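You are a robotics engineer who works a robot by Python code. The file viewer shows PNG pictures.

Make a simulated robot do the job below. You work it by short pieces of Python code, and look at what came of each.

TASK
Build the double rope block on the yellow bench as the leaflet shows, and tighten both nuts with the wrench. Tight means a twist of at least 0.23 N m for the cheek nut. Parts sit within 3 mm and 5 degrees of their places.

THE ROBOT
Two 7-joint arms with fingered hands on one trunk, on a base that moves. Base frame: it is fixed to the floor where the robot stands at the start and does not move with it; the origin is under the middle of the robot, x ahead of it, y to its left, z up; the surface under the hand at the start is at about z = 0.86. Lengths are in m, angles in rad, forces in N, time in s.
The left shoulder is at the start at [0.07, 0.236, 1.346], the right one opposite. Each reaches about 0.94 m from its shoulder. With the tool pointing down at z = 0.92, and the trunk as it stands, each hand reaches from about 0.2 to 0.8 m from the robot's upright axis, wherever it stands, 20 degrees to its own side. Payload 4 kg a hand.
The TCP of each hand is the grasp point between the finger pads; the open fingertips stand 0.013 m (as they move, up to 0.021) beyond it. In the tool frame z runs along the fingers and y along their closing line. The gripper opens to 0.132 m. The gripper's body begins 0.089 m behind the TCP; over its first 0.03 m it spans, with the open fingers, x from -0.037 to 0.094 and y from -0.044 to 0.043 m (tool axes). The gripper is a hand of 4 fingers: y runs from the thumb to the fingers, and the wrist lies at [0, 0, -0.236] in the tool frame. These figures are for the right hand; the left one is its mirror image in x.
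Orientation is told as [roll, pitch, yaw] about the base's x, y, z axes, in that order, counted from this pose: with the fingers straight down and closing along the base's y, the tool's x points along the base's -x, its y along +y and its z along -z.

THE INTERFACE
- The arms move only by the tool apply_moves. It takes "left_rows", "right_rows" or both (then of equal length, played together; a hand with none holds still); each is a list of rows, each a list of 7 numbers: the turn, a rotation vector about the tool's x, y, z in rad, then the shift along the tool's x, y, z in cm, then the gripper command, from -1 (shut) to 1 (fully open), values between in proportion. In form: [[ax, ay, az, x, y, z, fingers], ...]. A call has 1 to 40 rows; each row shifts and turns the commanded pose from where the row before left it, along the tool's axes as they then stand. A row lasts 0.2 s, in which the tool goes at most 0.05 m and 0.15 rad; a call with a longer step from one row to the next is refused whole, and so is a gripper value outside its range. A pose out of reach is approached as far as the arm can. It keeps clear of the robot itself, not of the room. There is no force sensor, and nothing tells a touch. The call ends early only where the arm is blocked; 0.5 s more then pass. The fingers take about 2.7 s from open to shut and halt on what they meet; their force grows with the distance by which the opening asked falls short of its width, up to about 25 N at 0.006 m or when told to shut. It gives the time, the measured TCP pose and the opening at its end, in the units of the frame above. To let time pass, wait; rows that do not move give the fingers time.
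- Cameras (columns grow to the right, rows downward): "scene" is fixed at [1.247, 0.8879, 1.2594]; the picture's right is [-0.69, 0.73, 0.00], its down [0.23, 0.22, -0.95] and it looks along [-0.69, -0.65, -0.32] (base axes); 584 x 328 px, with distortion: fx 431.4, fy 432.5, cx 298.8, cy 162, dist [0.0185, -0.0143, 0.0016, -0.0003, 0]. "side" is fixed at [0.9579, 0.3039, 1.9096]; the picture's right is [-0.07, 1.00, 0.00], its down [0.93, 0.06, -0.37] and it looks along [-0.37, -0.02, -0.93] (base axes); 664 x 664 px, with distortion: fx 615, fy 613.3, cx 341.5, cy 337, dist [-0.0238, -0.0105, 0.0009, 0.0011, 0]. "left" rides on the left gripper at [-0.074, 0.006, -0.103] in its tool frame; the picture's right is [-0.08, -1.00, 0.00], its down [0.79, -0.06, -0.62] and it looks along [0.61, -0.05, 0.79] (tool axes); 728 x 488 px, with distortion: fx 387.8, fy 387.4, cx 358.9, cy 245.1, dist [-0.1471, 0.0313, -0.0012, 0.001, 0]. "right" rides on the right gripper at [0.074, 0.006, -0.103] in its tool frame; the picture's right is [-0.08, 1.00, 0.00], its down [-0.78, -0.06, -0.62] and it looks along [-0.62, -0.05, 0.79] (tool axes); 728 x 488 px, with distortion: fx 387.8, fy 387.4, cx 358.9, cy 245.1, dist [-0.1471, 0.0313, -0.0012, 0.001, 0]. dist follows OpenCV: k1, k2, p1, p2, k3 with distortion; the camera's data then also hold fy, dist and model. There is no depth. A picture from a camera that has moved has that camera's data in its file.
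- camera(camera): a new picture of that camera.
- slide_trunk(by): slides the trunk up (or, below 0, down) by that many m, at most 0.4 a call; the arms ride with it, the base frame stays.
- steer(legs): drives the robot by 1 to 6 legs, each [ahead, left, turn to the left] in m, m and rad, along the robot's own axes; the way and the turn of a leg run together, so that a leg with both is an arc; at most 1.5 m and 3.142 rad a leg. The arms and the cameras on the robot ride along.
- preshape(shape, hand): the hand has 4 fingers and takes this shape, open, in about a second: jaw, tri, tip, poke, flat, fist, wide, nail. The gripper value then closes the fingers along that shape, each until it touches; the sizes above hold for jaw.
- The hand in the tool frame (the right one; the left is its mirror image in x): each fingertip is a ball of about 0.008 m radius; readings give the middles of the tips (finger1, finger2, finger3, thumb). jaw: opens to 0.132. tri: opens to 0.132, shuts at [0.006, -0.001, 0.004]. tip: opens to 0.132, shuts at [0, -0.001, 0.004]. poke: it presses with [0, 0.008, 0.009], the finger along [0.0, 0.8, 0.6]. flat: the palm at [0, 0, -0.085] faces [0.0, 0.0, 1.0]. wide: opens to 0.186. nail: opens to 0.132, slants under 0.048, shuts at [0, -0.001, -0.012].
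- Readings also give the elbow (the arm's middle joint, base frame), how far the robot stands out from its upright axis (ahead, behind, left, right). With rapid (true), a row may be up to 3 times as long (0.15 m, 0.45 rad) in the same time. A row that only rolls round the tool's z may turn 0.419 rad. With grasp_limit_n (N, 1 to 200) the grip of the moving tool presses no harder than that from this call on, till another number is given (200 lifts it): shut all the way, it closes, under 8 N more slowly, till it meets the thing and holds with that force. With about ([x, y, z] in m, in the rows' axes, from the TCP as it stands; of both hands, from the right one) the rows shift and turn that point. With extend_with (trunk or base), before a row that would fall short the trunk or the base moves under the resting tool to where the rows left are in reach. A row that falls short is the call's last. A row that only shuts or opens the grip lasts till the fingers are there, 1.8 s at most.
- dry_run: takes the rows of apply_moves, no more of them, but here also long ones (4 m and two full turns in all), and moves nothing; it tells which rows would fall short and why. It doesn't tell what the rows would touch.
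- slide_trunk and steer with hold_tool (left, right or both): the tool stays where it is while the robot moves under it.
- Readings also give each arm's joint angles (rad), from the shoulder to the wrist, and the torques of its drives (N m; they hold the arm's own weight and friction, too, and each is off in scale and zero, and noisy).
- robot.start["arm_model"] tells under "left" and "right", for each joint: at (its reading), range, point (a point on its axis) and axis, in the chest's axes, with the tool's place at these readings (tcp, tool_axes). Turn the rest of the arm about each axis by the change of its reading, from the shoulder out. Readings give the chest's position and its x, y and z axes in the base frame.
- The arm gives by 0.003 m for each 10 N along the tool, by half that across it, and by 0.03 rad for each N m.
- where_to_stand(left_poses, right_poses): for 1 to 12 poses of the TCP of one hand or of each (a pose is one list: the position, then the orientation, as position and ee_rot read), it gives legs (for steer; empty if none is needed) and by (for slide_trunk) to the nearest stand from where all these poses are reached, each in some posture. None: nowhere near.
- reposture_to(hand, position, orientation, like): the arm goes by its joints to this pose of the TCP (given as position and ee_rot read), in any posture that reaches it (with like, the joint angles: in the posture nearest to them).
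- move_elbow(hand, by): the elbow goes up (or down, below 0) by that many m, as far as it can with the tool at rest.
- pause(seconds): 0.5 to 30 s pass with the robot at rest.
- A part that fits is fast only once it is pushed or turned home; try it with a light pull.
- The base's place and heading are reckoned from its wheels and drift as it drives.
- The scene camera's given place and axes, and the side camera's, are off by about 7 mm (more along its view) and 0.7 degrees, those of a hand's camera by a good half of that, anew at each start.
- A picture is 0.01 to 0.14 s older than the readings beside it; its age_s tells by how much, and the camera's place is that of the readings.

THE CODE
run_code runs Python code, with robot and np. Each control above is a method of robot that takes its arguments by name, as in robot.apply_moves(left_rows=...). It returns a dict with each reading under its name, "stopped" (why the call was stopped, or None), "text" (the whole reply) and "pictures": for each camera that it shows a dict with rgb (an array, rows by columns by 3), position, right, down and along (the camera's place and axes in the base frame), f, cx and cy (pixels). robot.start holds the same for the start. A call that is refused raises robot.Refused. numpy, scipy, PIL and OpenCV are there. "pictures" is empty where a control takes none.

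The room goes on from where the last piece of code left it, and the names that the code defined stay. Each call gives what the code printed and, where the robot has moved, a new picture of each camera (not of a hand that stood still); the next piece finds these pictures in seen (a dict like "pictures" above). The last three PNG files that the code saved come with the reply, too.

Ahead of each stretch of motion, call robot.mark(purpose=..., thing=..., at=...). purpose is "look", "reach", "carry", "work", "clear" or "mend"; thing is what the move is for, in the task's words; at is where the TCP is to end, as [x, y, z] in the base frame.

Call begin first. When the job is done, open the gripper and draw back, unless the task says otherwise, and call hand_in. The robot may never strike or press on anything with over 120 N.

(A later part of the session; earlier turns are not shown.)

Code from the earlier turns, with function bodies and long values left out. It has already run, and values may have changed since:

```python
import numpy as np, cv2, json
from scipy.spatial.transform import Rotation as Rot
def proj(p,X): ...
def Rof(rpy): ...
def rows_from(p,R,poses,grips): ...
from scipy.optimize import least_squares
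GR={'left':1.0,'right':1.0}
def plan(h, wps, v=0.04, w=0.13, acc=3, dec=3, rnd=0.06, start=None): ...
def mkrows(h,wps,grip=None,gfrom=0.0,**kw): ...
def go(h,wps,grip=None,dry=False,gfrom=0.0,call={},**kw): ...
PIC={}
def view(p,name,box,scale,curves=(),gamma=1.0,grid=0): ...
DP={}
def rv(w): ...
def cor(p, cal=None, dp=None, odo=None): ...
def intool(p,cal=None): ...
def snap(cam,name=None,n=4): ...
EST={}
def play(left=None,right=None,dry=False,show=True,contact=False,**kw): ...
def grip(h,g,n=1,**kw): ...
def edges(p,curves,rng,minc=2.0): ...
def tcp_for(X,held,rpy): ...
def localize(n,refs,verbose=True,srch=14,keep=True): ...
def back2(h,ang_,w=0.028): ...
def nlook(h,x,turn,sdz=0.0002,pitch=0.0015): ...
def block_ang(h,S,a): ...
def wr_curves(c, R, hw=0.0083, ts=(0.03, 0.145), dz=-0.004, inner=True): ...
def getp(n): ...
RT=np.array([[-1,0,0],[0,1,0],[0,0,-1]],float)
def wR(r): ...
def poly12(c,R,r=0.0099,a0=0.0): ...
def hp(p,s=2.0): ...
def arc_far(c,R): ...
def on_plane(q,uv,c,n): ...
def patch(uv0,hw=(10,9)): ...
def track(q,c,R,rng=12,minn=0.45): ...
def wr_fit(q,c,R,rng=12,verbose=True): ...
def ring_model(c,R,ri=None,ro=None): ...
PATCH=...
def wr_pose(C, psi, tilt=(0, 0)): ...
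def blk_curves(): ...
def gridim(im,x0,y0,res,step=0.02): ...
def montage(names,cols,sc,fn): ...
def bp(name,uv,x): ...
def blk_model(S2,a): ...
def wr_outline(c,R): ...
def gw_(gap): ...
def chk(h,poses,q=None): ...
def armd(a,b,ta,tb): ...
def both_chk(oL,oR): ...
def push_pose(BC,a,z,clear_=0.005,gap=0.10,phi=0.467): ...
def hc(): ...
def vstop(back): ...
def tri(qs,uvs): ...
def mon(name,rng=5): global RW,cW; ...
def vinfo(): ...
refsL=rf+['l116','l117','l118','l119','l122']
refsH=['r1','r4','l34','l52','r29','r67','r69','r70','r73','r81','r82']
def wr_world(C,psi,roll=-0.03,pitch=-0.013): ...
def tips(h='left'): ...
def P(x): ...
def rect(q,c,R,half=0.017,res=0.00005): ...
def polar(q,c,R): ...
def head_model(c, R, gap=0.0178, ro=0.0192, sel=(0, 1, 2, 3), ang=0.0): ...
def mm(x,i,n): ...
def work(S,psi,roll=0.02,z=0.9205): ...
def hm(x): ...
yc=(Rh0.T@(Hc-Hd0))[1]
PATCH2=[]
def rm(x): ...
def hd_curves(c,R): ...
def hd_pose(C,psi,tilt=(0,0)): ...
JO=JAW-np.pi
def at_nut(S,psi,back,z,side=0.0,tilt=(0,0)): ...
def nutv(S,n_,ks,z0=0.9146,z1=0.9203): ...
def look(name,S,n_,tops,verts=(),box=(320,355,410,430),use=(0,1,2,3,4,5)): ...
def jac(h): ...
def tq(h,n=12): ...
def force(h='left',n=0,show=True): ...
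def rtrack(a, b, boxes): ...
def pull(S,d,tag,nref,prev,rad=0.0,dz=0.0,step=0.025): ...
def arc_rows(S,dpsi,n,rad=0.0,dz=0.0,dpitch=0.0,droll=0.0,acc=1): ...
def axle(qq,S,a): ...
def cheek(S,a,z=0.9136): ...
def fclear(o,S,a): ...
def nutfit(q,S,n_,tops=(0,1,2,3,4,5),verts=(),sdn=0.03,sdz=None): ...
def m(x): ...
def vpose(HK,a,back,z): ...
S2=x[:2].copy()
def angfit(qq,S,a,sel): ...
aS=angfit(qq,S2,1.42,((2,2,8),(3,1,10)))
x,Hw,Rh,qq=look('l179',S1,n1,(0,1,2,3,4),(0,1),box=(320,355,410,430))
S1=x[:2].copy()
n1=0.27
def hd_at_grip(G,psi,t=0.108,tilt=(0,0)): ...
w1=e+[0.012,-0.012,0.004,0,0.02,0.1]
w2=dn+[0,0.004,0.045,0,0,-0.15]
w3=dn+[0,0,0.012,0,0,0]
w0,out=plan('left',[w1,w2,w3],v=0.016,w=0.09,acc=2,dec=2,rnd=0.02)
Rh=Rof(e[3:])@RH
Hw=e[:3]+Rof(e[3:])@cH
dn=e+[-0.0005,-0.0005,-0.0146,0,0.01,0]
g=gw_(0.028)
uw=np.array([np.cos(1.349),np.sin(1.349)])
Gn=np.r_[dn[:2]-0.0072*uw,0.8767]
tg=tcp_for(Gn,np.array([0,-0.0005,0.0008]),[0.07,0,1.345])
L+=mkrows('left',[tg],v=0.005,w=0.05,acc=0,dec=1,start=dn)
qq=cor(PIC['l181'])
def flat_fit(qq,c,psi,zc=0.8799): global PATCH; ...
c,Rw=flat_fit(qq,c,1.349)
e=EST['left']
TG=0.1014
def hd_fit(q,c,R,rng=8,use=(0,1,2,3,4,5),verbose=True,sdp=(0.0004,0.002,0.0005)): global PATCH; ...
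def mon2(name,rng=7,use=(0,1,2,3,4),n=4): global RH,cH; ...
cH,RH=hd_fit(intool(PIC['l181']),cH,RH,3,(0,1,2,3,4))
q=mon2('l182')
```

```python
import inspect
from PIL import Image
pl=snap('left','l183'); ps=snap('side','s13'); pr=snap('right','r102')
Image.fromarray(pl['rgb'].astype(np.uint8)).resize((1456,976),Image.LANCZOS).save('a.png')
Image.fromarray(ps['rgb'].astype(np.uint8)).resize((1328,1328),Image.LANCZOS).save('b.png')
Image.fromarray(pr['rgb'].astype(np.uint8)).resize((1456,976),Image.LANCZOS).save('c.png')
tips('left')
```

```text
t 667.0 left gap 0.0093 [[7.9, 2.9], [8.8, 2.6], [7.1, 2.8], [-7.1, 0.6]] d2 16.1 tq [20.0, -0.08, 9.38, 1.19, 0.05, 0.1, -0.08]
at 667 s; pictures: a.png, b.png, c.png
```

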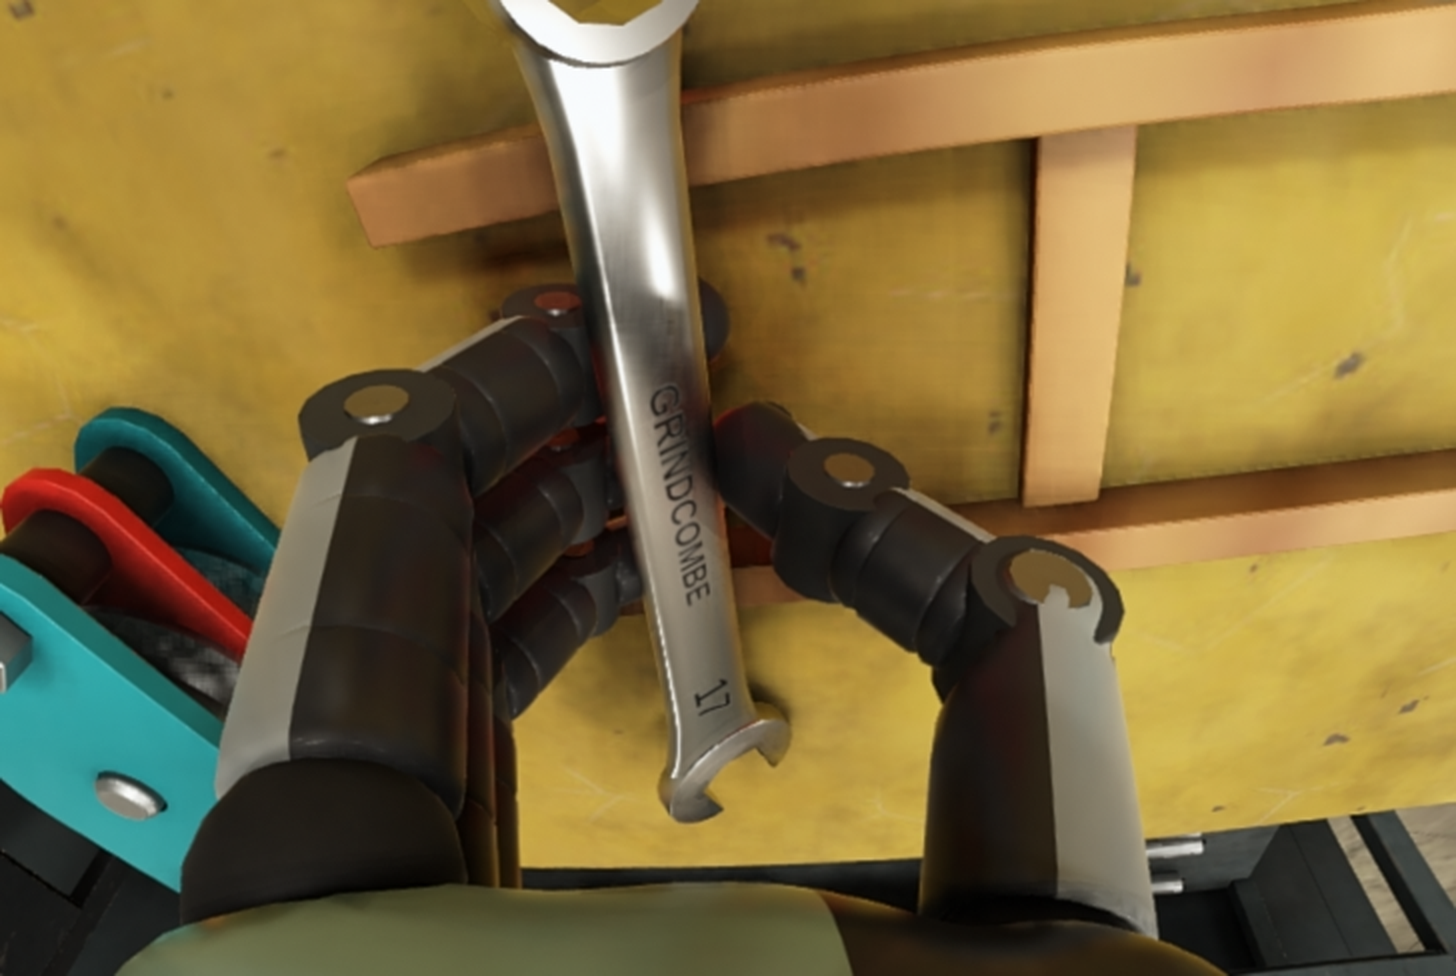

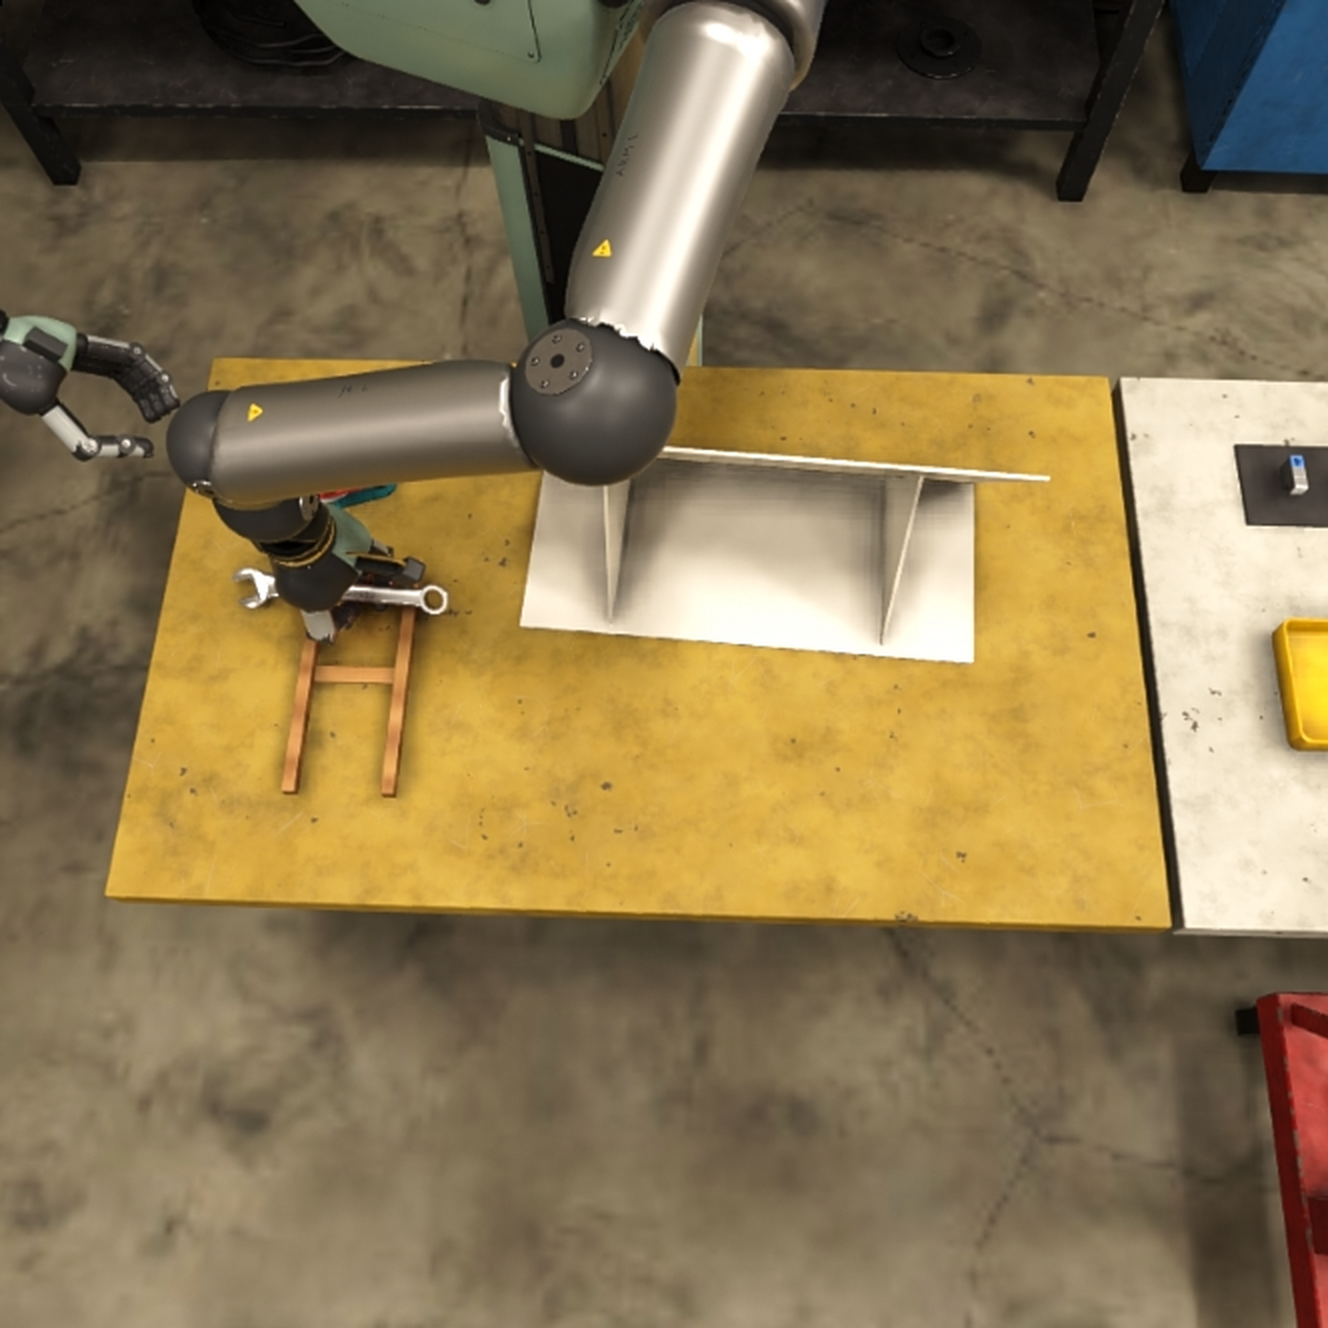

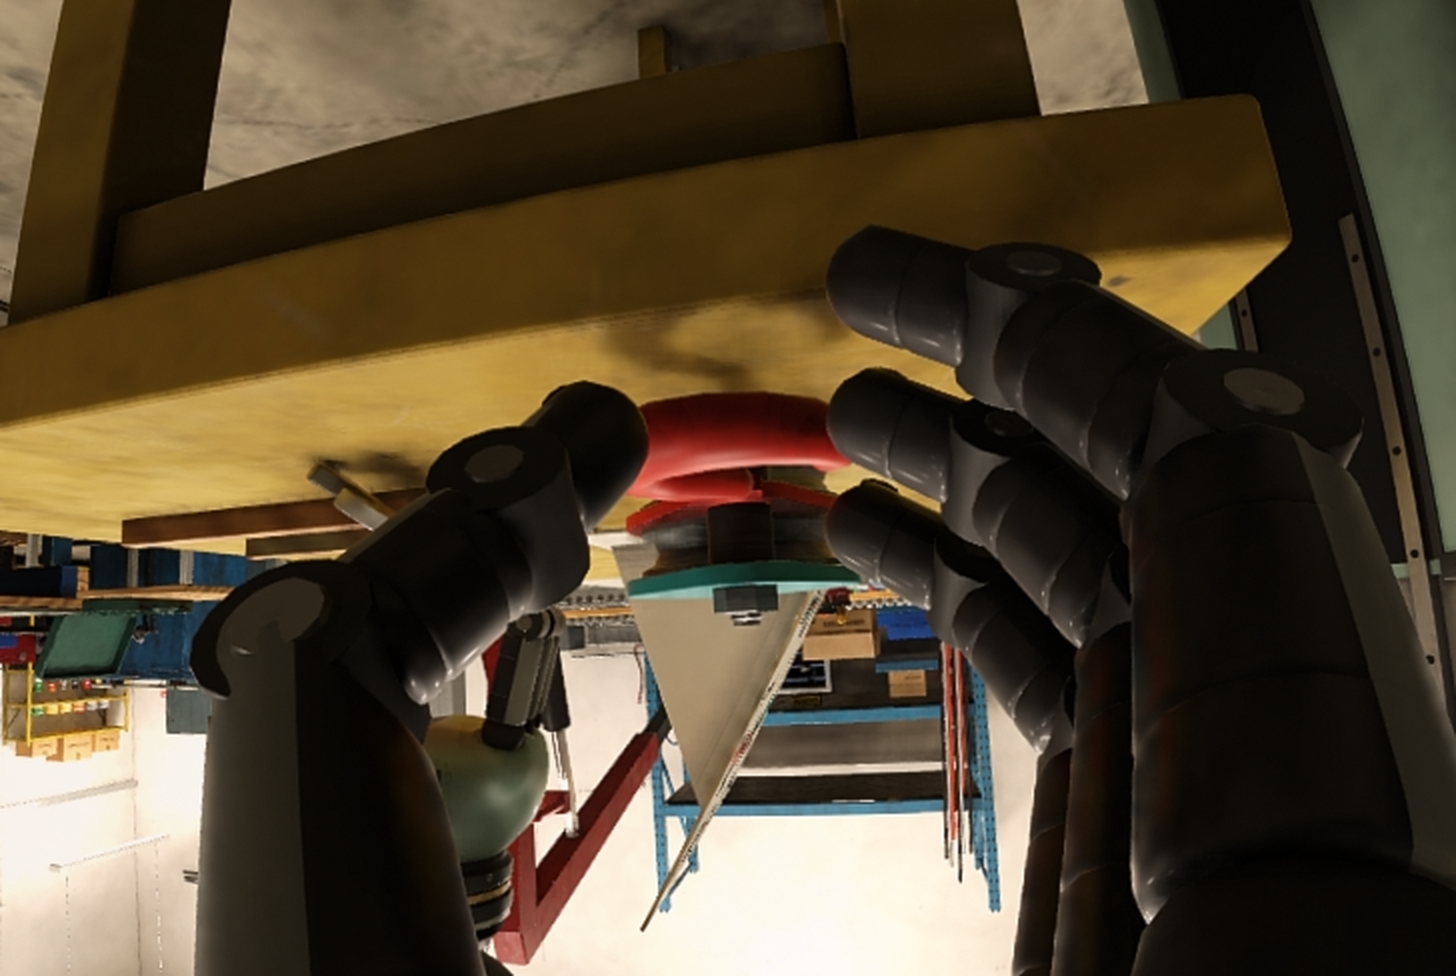

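```python
robot.mark(purpose='mend',thing='wrench',at=[0.504,-0.0355,0.876])
e=EST['left'].copy()
tg=e.copy();tg[2]=0.8762;tg[3]=0.02
gs=[gw_(x) for x in (0.010,0.010,0.014,0.018,0.022,0.026,0.030,0.034)]
u=[0.5,1,1,1,1,1,1,1]
ps=[(e[:3]+(tg[:3]-e[:3])*s,Rof(e[3:]+(tg[3:]-e[3:])*s)) for s in u]
L=rows_from(e[:3],Rof(e[3:]),ps,gs)
play(left=L,grasp_limit_n=12)
pl=snap('left','l184');tips()
Image.fromarray(pl['rgb']).resize((1456,976),Image.LANCZOS).save('a.png')
```

```text
left [0.5037, -0.0367, 0.8772] [0.025, 0.003, 1.347] gap 0.0336 q [1.456, 0.202, -1.909, 1.607, -1.211, -0.103, -0.058] clr 0.077
t 669.8 chest z 1.3443
 read-plan [ 0.5 -0.1  1.   5.   0.7 -0.6]
t 669.8 left gap 0.0336 [[24.6, 4.9], [25.2, 5.4], [24.7, 4.9], [-25.8, 2.8]] d2 51.1 tq [19.35, 0.23, 8.86, 1.29, 0.03, 0.03, -0.09]
at 670 s; pictures: scene, left, side, a.png
```

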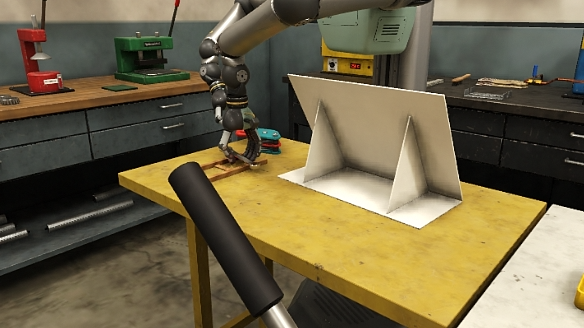

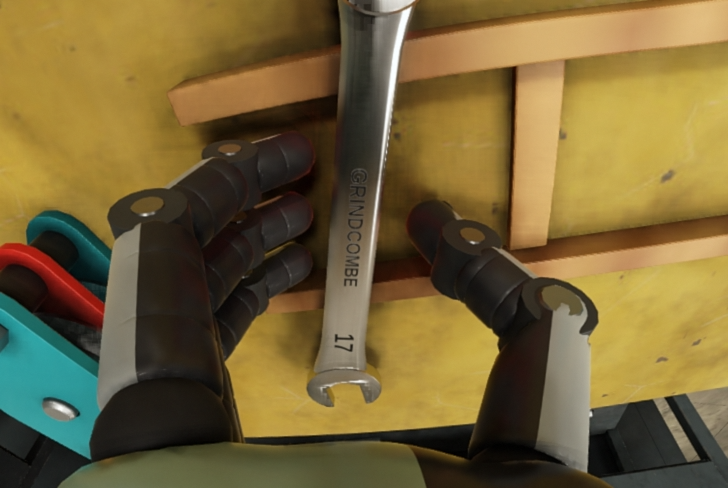

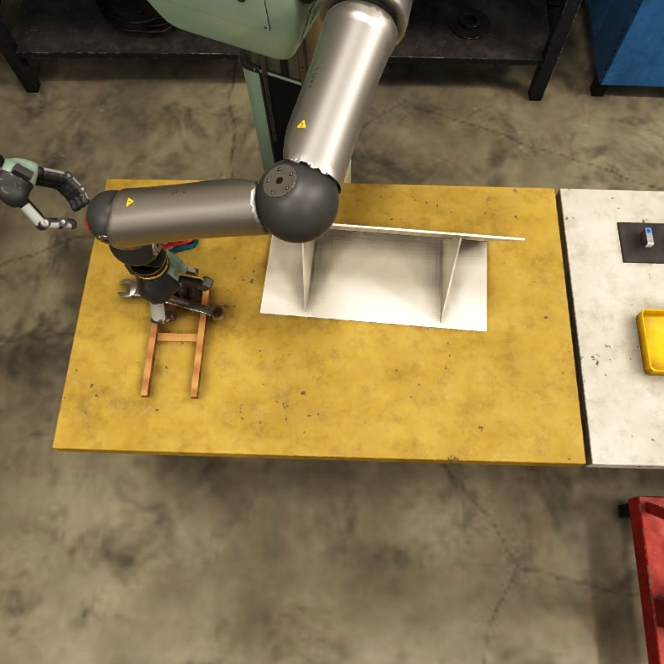

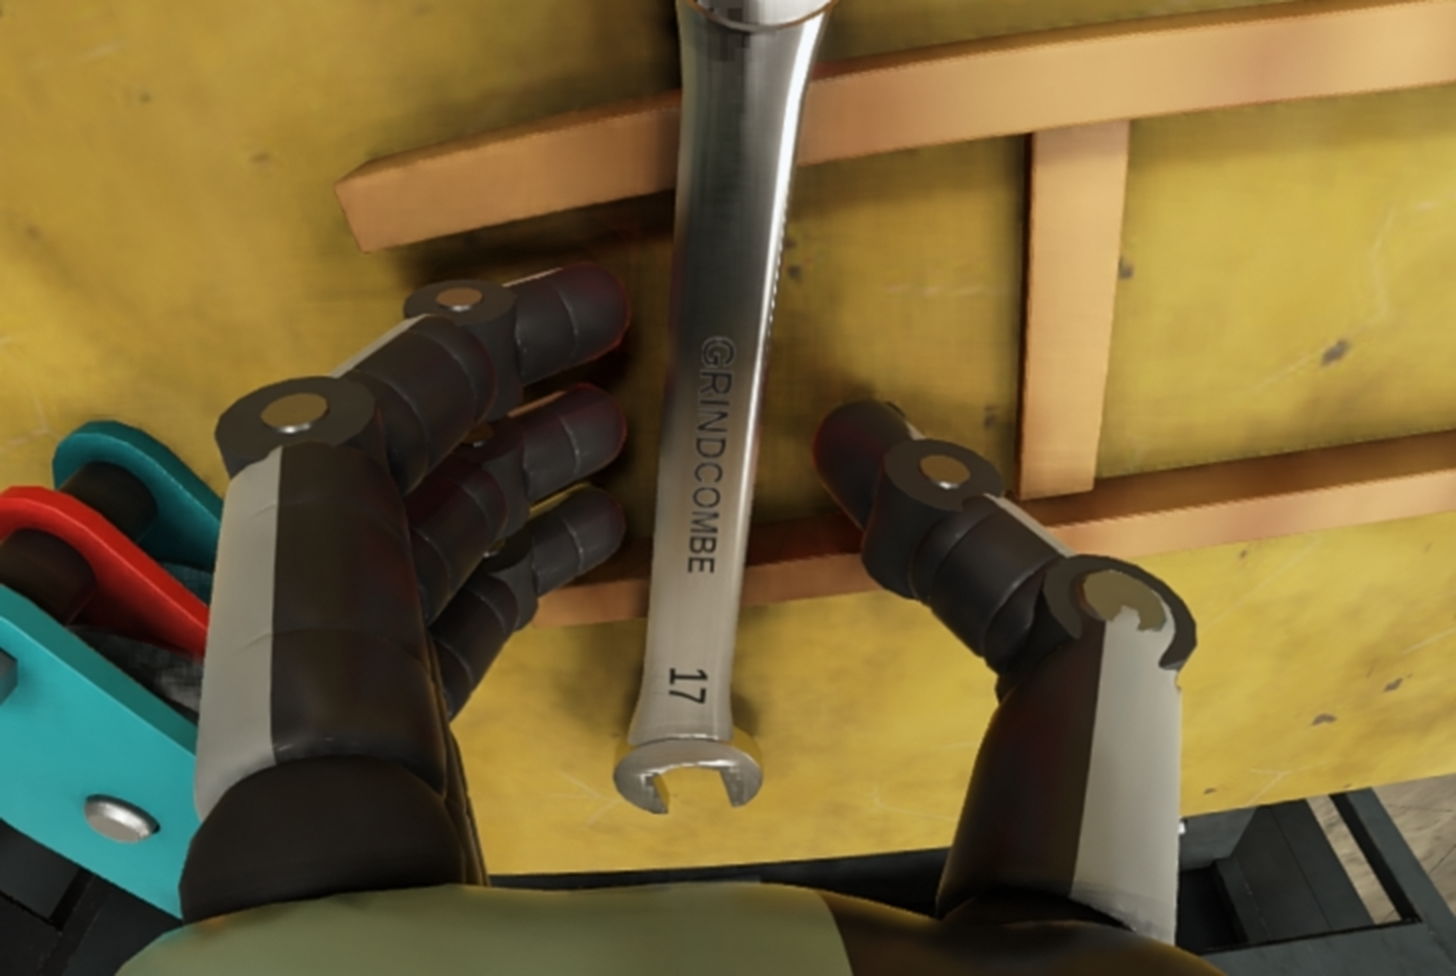

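```python
print(refsH, refsL)
localize('l184',refsH,keep=False);qq=cor(PIC['l184']);print(DP['l184'].round(4))
e=EST['left'];print(e.round(4))
c0=e[:3]+Rof(e[3:])@np.array([0.1014,0,0.0]);
cw,Rw=flat_fit(qq,c0,1.31)
cw,Rw=flat_fit(qq,cw,np.arctan2(Rw[1,0],Rw[0,0]))
view(qq,'a.png',(280,0,460,430),3,hd_curves(cw,Rw)[:5]+[cw+np.array([[t,yc,0] for t in np.linspace(0.02,0.16,10)])@Rw.T],gamma=0.7)
qt=intool(PIC['l184'])
Rt=Rof(e[3:])
for t in (0.0855,0.098,0.1014):
    G=cw+Rw@np.array([t,yc,-0.0032]);print(t,G.round(4),(Rt.T@(G-e[:3])).round(4))
```

```text
['r1', 'r4', 'l34', 'l52', 'r29', 'r67', 'r69', 'r70', 'r73', 'r81', 'r82'] ['l34', 'l6', 'l52', 'l58', 'l65', 'l74', 'l116', 'l117', 'l118', 'l119', 'l122']
l184 dp [-0.1 -0.6 -0.7  1.   1.5  0.1] +- [0.1 0.1 0.1 0.3 0.2 0.3] res 0.55 TCP [ 0.5042 -0.0359  0.8764  0.0264  0.0026  1.3489]
[-0.0001 -0.0006 -0.0007  0.001   0.0015  0.0001]
[ 0.5042 -0.0359  0.8764  0.0264  0.0026  1.3489]
flat [ 0.4817 -0.1353  1.3407] [0.99, 0.98, 0.93, 0.93, 0.82] 0.23
flat [ 0.4817 -0.1354  1.341 ] [0.99, 0.97, 0.93, 0.93, 0.81] 0.24
0.0855 [ 0.4983 -0.0514  0.8767] [ 0.0165  0.0023 -0.0002]
0.098 [ 0.5012 -0.0393  0.8767] [ 0.004   0.0022 -0.0002]
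0.1014 [ 0.502  -0.036   0.8767] [ 0.0006  0.0022 -0.0003]
at 670 s; pictures: a.png
```

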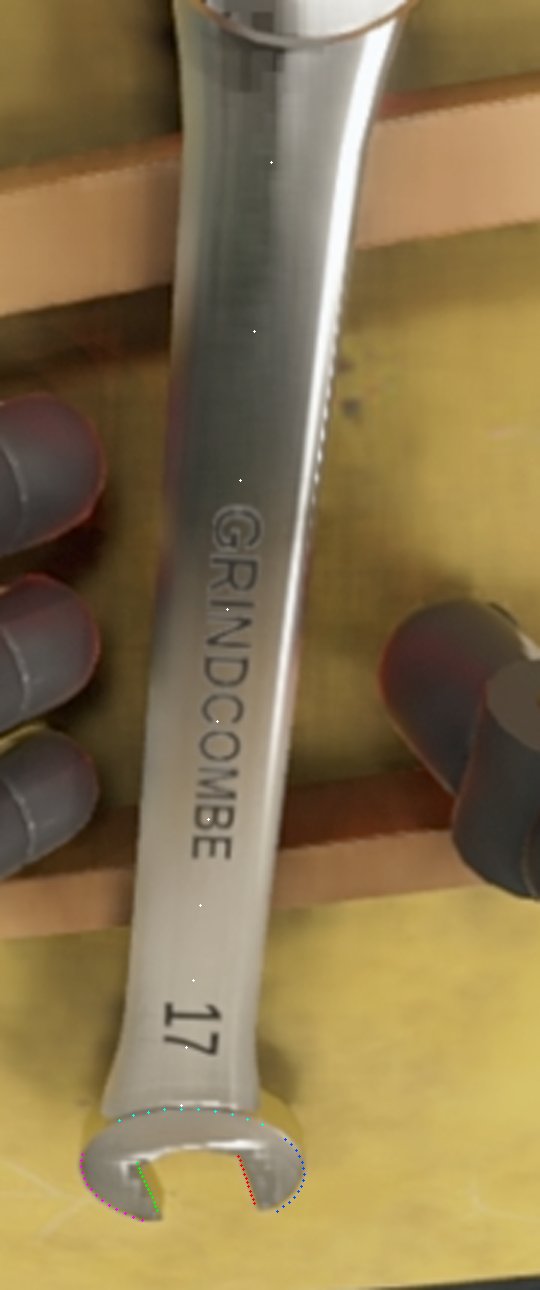

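```python
psi=np.arctan2(Rw[1,0],Rw[0,0]);TG=0.1007
G=cw+Rw@np.array([TG,yc,-0.0032])
tg=tcp_for(G,np.array([0,-0.001,0.0036]),[0.02,0,psi]);print(tg.round(4))
robot.mark(purpose='reach',thing='wrench',at=[float(x) for x in tg[:3]])
go('left',[tg],grip=gw_(0.028),v=0.004,acc=1,dec=1)
pl=snap('left','l185');tips()
localize('l185',refsH,keep=False);qq=cor(PIC['l185']);e=EST['left']
cw,Rw=flat_fit(qq,cw,psi)
Rt=Rof(e[3:]);G=cw+Rw@np.array([TG,yc,-0.0032]);print(G.round(4),(Rt.T@(G-e[:3])).round(4))
cH=Rt.T@(cw-e[:3]);RH=Rt.T@Rw
c1,R1=hd_fit(intool(PIC['l185']),cH,RH,4,(0,1,2,3,4),sdp=(0.002,0.002,0.002))
Image.fromarray(pl['rgb']).resize((1456,976),Image.LANCZOS).save('a.png')
```

```text
[ 0.5009 -0.0364  0.8803  0.02    0.      1.341 ]
left [0.4997, -0.0369, 0.8792] [0.014, -0.002, 1.34] gap 0.0274 q [1.463, 0.201, -1.908, 1.628, -1.218, -0.117, -0.045] clr 0.079
t 670.9 chest z 1.3443
 read-plan [-0.3  0.7 -1.1 -6.  -2.   1.7]
t 670.9 left gap 0.0274 [[21.1, 4.9], [21.0, 4.5], [20.7, 5.1], [-22.5, 2.4]] d2 43.6 tq [19.62, 0.45, 8.88, 0.84, 0.05, 0.08, -0.08]
l185 dp [ 0.3  0.4 -0.6 -0.6  1.5 -0.8] +- [0.1 0.1 0.1 0.3 0.2 0.3] res 0.5 TCP [ 0.5012 -0.0357  0.8796  0.0149 -0.0009  1.3402]
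flat [ 0.4816 -0.1353  1.3401] [0.99, 0.97, 0.94, 0.93, 0.79] 0.24
[ 0.5018 -0.0366  0.8767] [ 0.0007 -0.0008  0.0029]
head top [ 0.1013 -0.0037 -0.0003] rot [-0.02  -0.002  0.   ] ncc [0.98, 0.98, 0.94, 0.93, 0.79] res 0.23 grip pt [ 0.0006 -0.0007  0.0027]
at 671 s; pictures: scene, left, side, a.png
```

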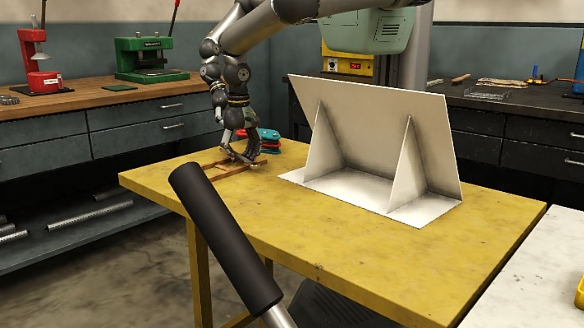

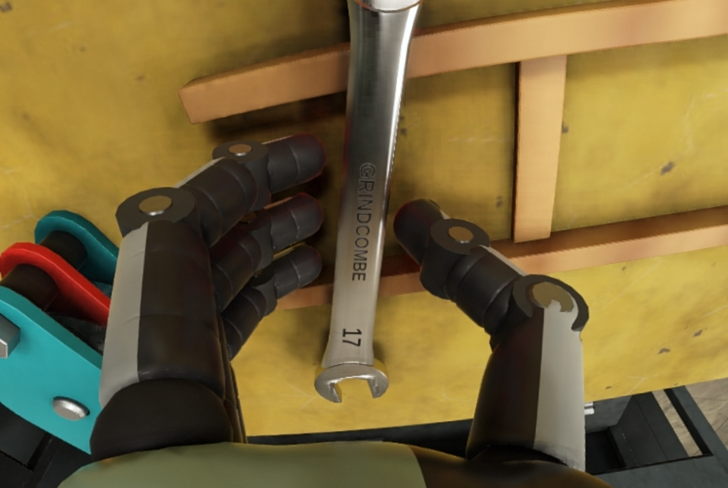

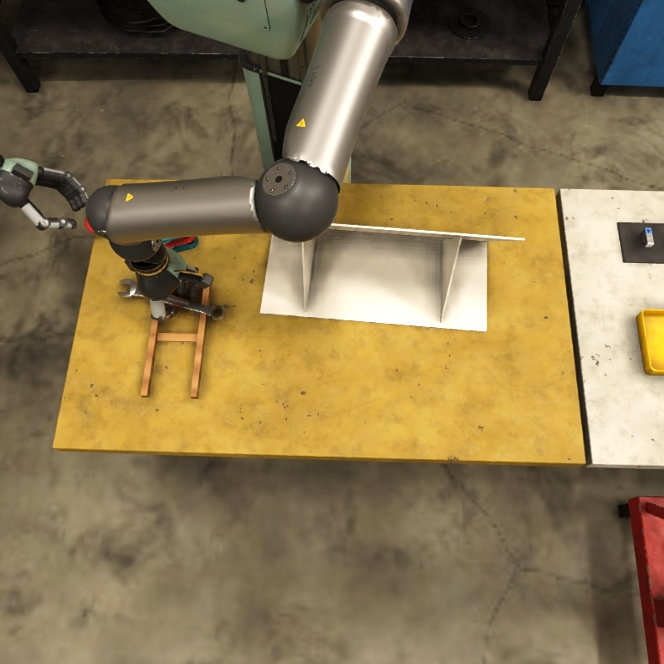

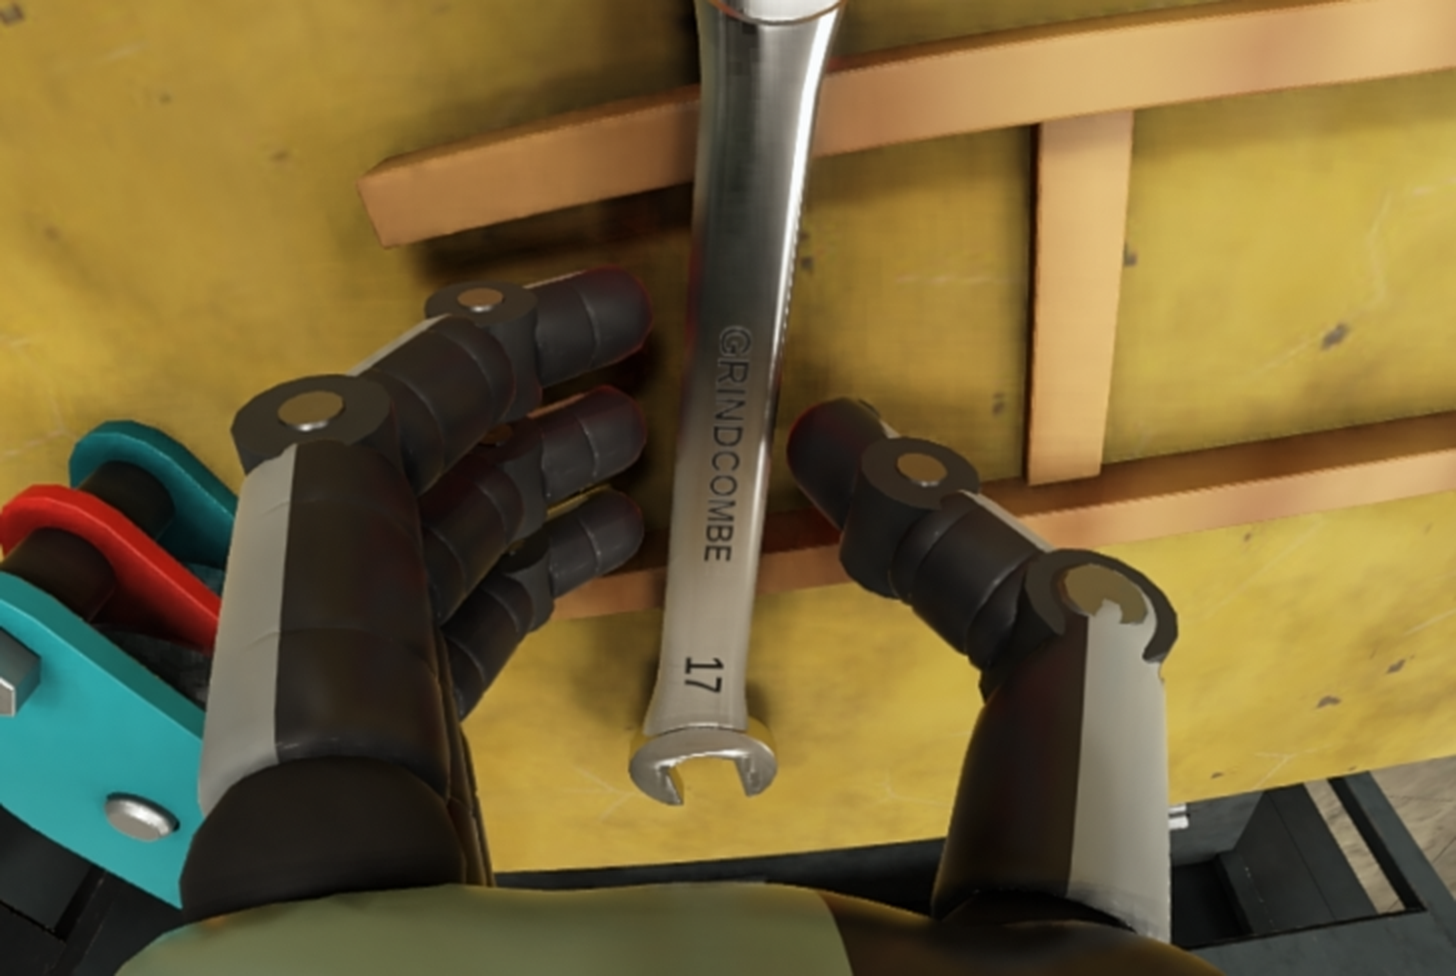

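```python
e=EST['left'].copy();tg=e.copy();tg[2]+=0.0007;tg[3]=0.02
play(left=rows_from(e[:3],Rof(e[3:]),[(tg[:3],Rof(tg[3:]))],[GR['left']]))
pl=snap('left','l186');tips()
localize('l186',refsH,keep=False);qq=cor(PIC['l186']);e=EST['left']
cw,Rw=flat_fit(qq,cw,psi)
Rt=Rof(e[3:]);G=cw+Rw@np.array([TG,yc,-0.0032]);print(G.round(4),(Rt.T@(G-e[:3])).round(4))
cH=Rt.T@(cw-e[:3]);RH=Rt.T@Rw
c1,R1=hd_fit(intool(PIC['l186']),cH,RH,4,(0,1,2,3,4),sdp=(0.002,0.002,0.002))
```

```text
left [0.4997, -0.0373, 0.8794] [0.014, -0.002, 1.34] gap 0.029 q [1.463, 0.199, -1.908, 1.627, -1.218, -0.115, -0.045] clr 0.079
t 671.4 chest z 1.3443
 read-plan [-0.6 -0.4 -0.9 -6.  -1.1  2.5]
t 671.4 left gap 0.029 [[22.3, 5.2], [22.2, 5.1], [22.0, 4.7], [-22.6, 3.8]] d2 44.8 tq [19.85, -0.18, 9.09, 0.87, -0.08, 0.09, -0.05]
l186 dp [ 0.5  0.6 -0.6 -0.3  1.8 -0.7] +- [0.1 0.1 0.1 0.3 0.2 0.3] res 0.51 TCP [ 0.5014 -0.036   0.8798  0.0153 -0.001   1.3405]
flat [ 0.4816 -0.1353  1.3397] [0.98, 0.98, 0.94, 0.94, 0.79] 0.32
[ 0.5018 -0.0366  0.8767] [ 0.0005 -0.0006  0.0031]
head top [ 0.1009 -0.0034 -0.0003] rot [-0.022 -0.002  0.   ] ncc [0.98, 0.97, 0.94, 0.94, 0.79] res 0.28 grip pt [ 0.0002 -0.0005  0.0026]
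at 671 s; pictures: scene, side
```

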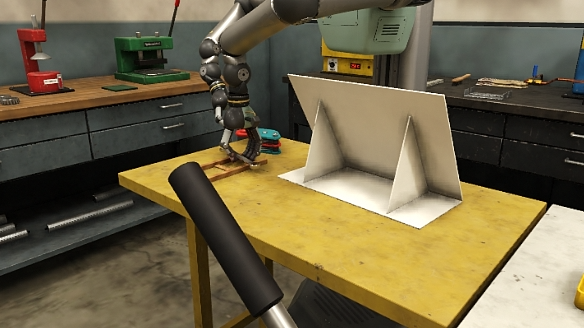

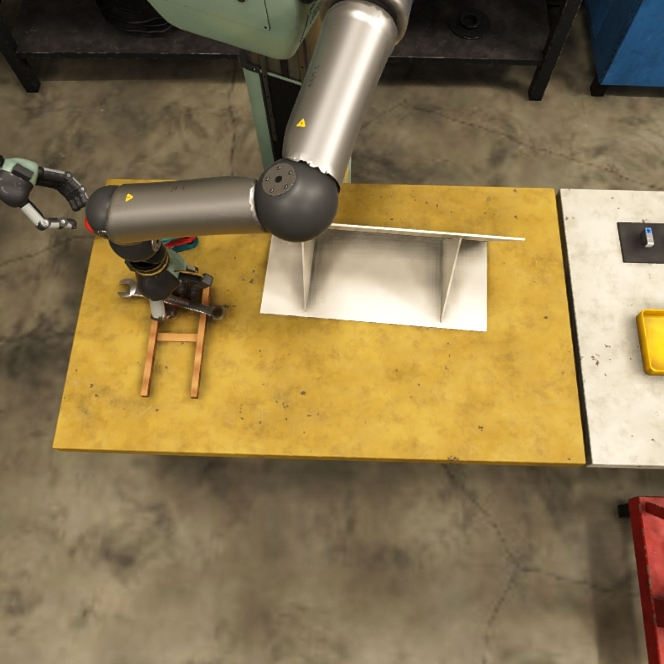

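```python
L=[[0,0,0,0,0,-0.06,GR['left']],[0,0,0,0,0,0,GR['left']],[0,0,0,0,0,0,gw_(0.011)],[0,0,0,0,0,0,gw_(0.011)],[0,0,0,0,0,0,gw_(0.011)]]
play(left=L,grasp_limit_n=12)
q=mon2('l187')
Image.fromarray(q['rgb']).resize((1456,976),Image.LANCZOS).save('a.png')
```

```text
left [0.5022, -0.0366, 0.8819] [0.014, -0.002, 1.34] gap 0.0171 q [1.464, 0.201, -1.906, 1.632, -1.222, -0.115, -0.044] clr 0.079
t 673.4 chest z 1.3443
 read-plan [ 1.7  0.6  1.5 -1.3 -1.   2.1]
t 673.4 left gap 0.0171 [[15.0, 4.8], [16.3, 3.8], [16.6, 3.5], [-15.3, 2.3]] d2 31.6 tq [19.55, -0.33, 9.02, 1.01, 0.03, 0.06, -0.09]
head top [ 0.101  -0.002   0.0009] rot [ 0.043 -0.007 -0.   ] ncc [0.98, 0.97, 0.94, 0.93, 0.72] res 0.18 grip pt [0.0003 0.0008 0.0035]
at 673 s; pictures: scene, left, side, a.png
```

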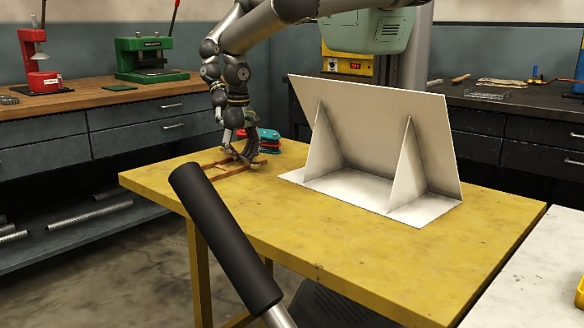

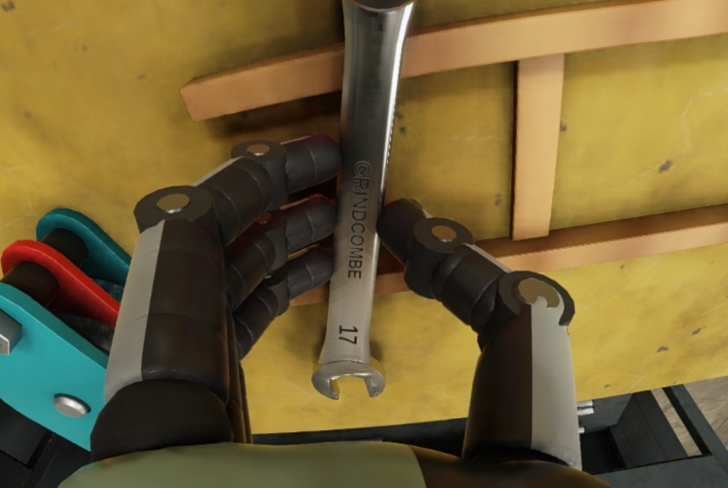

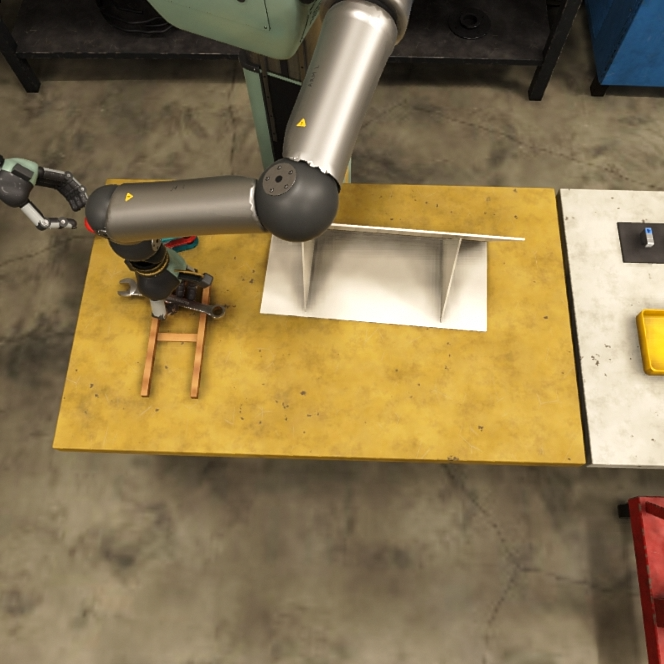

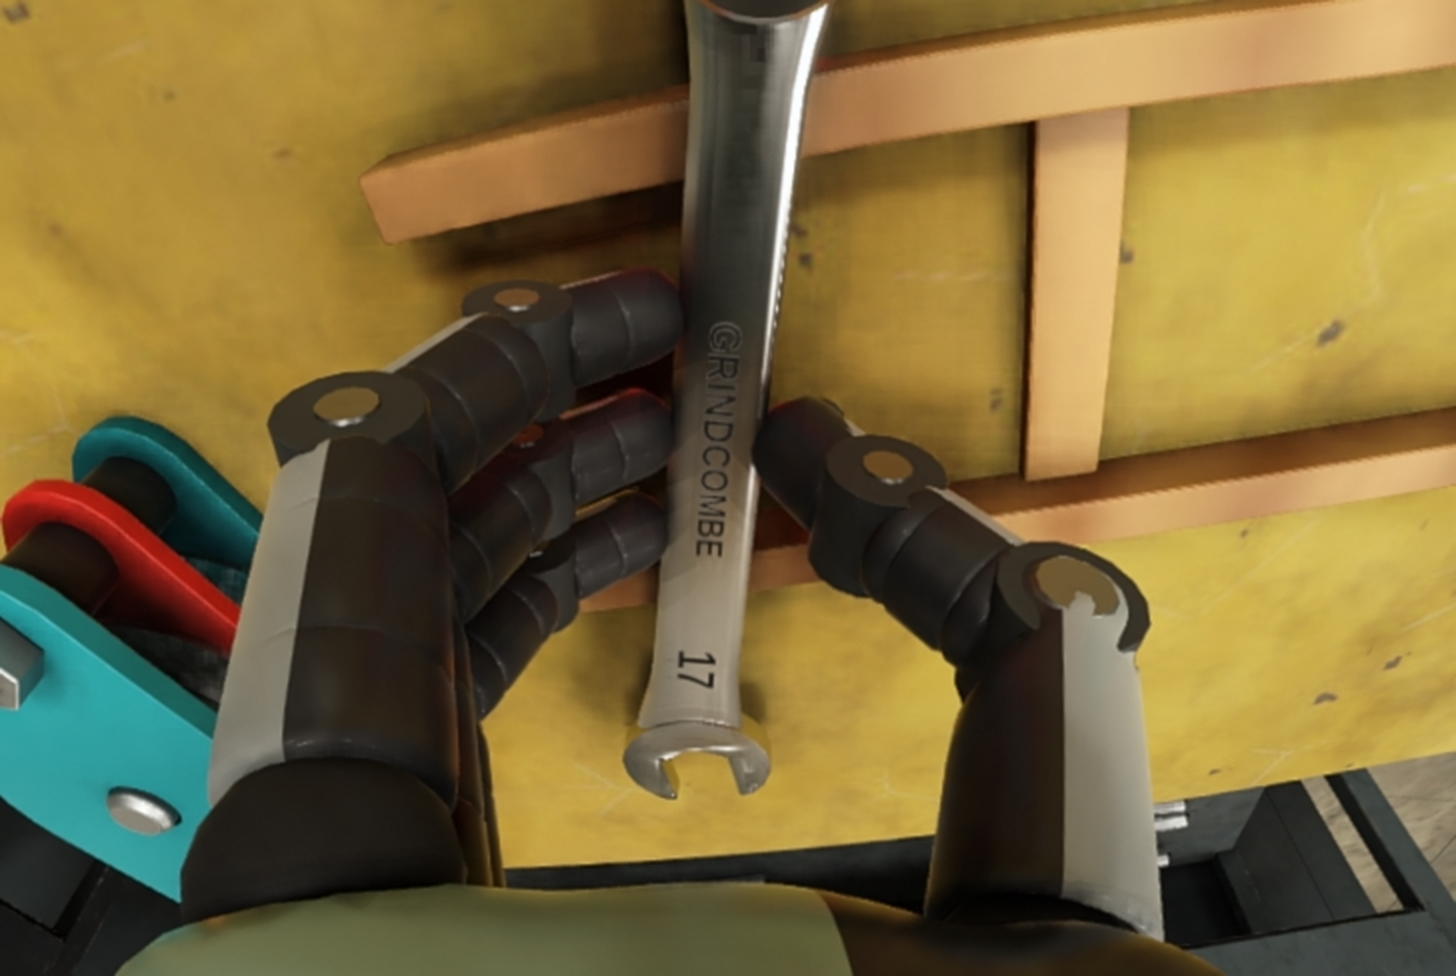

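```python
print(S1,S2,aS,n1,JO)
psi1=0.525
e=EST['left']
P1=at_nut(S1,psi1,0.030,0.930,tilt=(0.025,0))
W1=e.copy();W1[2]=0.932;W1[:2]+=0.12*(P1[:2]-e[:2]);W1[5]+=0.12*(P1[5]-e[5])
print(W1.round(4),P1.round(4))
_=chk('left',[W1,(W1+P1)/2,P1]+[at_nut(S1,p,0.0025,0.921,tilt=(0.025,0)) for p in (0.525,0.2,-0.1,-0.4,-0.6,-0.8)])
for p in (0.525,0,-0.4,-0.6,-0.8): print(p,fclear(at_nut(S1,p,0.0025,0.921,tilt=(0.025,0)),S2,aS))
print(go('left',[W1,P1],dry=True,v=0.025,w=0.11,rnd=0.02))
```

```text
[ 0.3654 -0.0365] [ 0.3509 -0.1469] 1.4353462390181653 0.27 0.26860829437720835
[ 0.4986 -0.027   0.932   0.0148 -0.0014  1.2434] [0.4729 0.0372 0.9303 0.0679 0.0065 0.525 ]
left [ 0.499 -0.027  0.932  0.015 -0.001  1.243] [ 1.55  0.25 -1.86  1.73 -1.28 -0.05 -0.09] 0.0 leaflet 0.103 elbow [0.55 0.24 1.33] wrist [ 0.51 -0.03  1.25]
left [0.486 0.005 0.931 0.041 0.003 0.884] [ 1.58  0.31 -1.91  1.84 -1.26 -0.04 -0.41] 0.0 leaflet 0.075 elbow [0.55 0.26 1.34] wrist [ 0.5  -0.    1.25]
left [0.473 0.037 0.93  0.068 0.007 0.525] [ 1.61  0.35 -1.96  1.94 -1.24 -0.04 -0.72] 0.0 leaflet 0.05 elbow [0.55 0.27 1.35] wrist [0.49 0.02 1.24]
left [0.454 0.018 0.921 0.068 0.007 0.525] [ 1.58  0.28 -1.95  1.92 -1.24 -0.06 -0.67] 0.0 leaflet 0.065 elbow [0.55 0.25 1.34] wrist [ 0.47 -0.    1.24]
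left [ 0.466 -0.013  0.921  0.068  0.007  0.2  ] [ 1.61  0.18 -1.98  1.81 -1.22 -0.01 -1.  ] 0.0 leaflet 0.098 elbow [0.54 0.22 1.35] wrist [ 0.47 -0.03  1.24]
left [ 0.469 -0.044  0.921  0.068  0.007 -0.1  ] [ 1.64  0.08 -2.01  1.72 -1.19  0.03 -1.29] 0.0 leaflet 0.125 elbow [0.53 0.18 1.36] wrist [ 0.47 -0.06  1.24]
left [ 0.462 -0.074  0.921  0.068  0.007 -0.4  ] [ 1.66 -0.02 -2.04  1.65 -1.16  0.06 -1.55] 0.0 leaflet 0.14 elbow [0.52 0.15 1.36] wrist [ 0.45 -0.09  1.24]
left [ 0.452 -0.093  0.921  0.068  0.007 -0.6  ] [ 1.68 -0.08 -2.06  1.62 -1.14  0.08 -1.71] 0.0 leaflet 0.15 elbow [0.51 0.13 1.37] wrist [ 0.44 -0.11  1.24]
left [ 0.439 -0.109  0.921  0.068  0.007 -0.8  ] [ 1.69 -0.14 -2.07  1.61 -1.11  0.09 -1.87] 0.0 leaflet 0.16 elbow [0.5  0.11 1.37] wrist [ 0.42 -0.12  1.24]
0.525 48.4
0 55.6
-0.4 45.7
-0.6 36.4
-0.8 24.6
12 every row is in reach
left fingertips at the last pose, as now bent (base frame): [[0.484, 0.061, 0.927], [0.463, 0.051, 0.929], [0.443, 0.039, 0.929], [0.479, 0.024, 0.927]]
{'stopped': None, 'text': 'every row is in reach\nleft fingertips at the last pose, as now bent (base frame): [[0.484, 0.061, 0.927], [0.463, 0.051, 0.929], [0.443, 0.039, 0.929], [0.479, 0.024, 0.927]]', 'every row is in reach': '', 'left fingertips at the last pose, as now bent (base frame)': [[0.484, 0.061, 0.927], [0.463, 0.051, 0.929], [0.443, 0.039, 0.929], [0.479, 0.024, 0.927]], 'pictures': {}}
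at 673 s; pictures: scene, side
```

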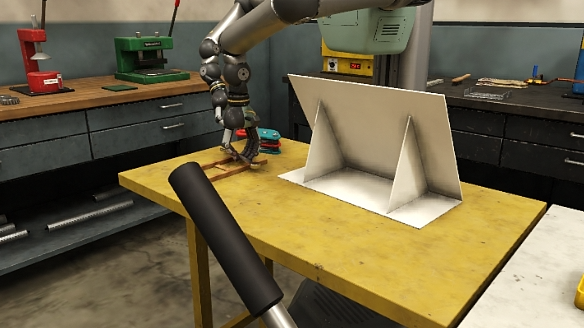

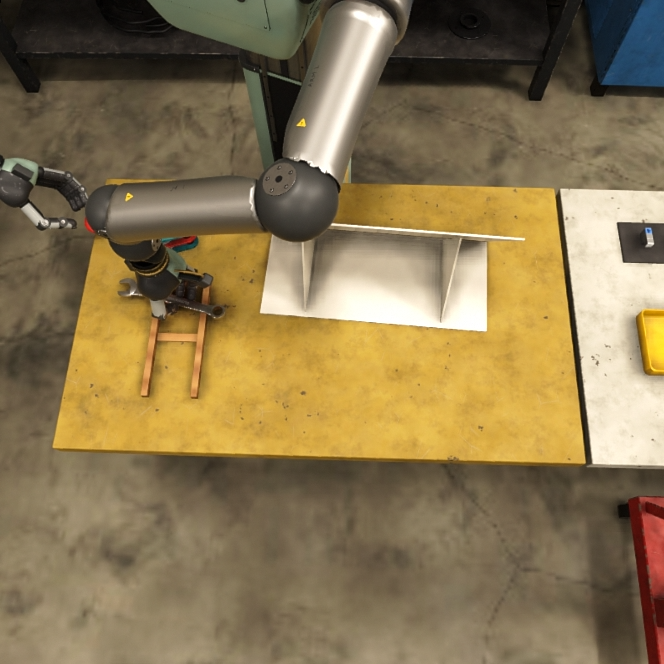

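```python
robot.mark(purpose='carry',thing='wrench to the second cheek nut',at=[float(x) for x in P1[:3]])
go('left',[W1,P1],v=0.025,w=0.11,rnd=0.02)
x,Hw,Rh,qq=look('l188',S1,n1,(0,1,2,3,4,5),(),box=(300,345,410,440))
Image.fromarray(PIC['l188']['rgb']).resize((1456,976),Image.LANCZOS).save('a.png')
```

```text
left [0.4707, 0.0367, 0.9314] [0.071, 0.007, 0.519] gap 0.0171 q [1.681, 0.321, -2.028, 1.963, -1.18, -0.003, -0.681] clr 0.052
t 676.2 chest z 1.3428
 read-plan [-1.5  0.6  1.1  3.1  0.5 -3.4]
t 676.2 left gap 0.0171 [[15.0, 4.8], [16.3, 3.8], [16.6, 3.5], [-15.3, 2.3]] d2 31.6 tq [18.89, 0.38, 8.68, 0.61, -0.06, 0.02, -0.08]
head top [ 0.1011 -0.0017  0.003 ] rot [ 0.053 -0.025  0.004] ncc [0.98, 0.97, 0.96, 0.91, 0.68] res 0.39 grip pt [0.0004 0.0008 0.0038]
l188 dp [ 0.2  0.2 -0.7  0.2  1.7 -1.3] +- [0.1 0.1 0.1 0.2 0.2 0.2] res 0.53 TCP [0.4718 0.0376 0.9309 0.0724 0.009  0.5223]
fit [ 0.3647 -0.0371  0.2791] +- [0.0001 0.0001 0.0307] n 44 res px 0.27
head [ 0.3849 -0.0141  0.9287] [ 0.019 -0.016  0.517] back 30.47 side 1.98 jaw-nut angle -0.017
at 676 s; pictures: scene, left, side, b.png, a.png
```

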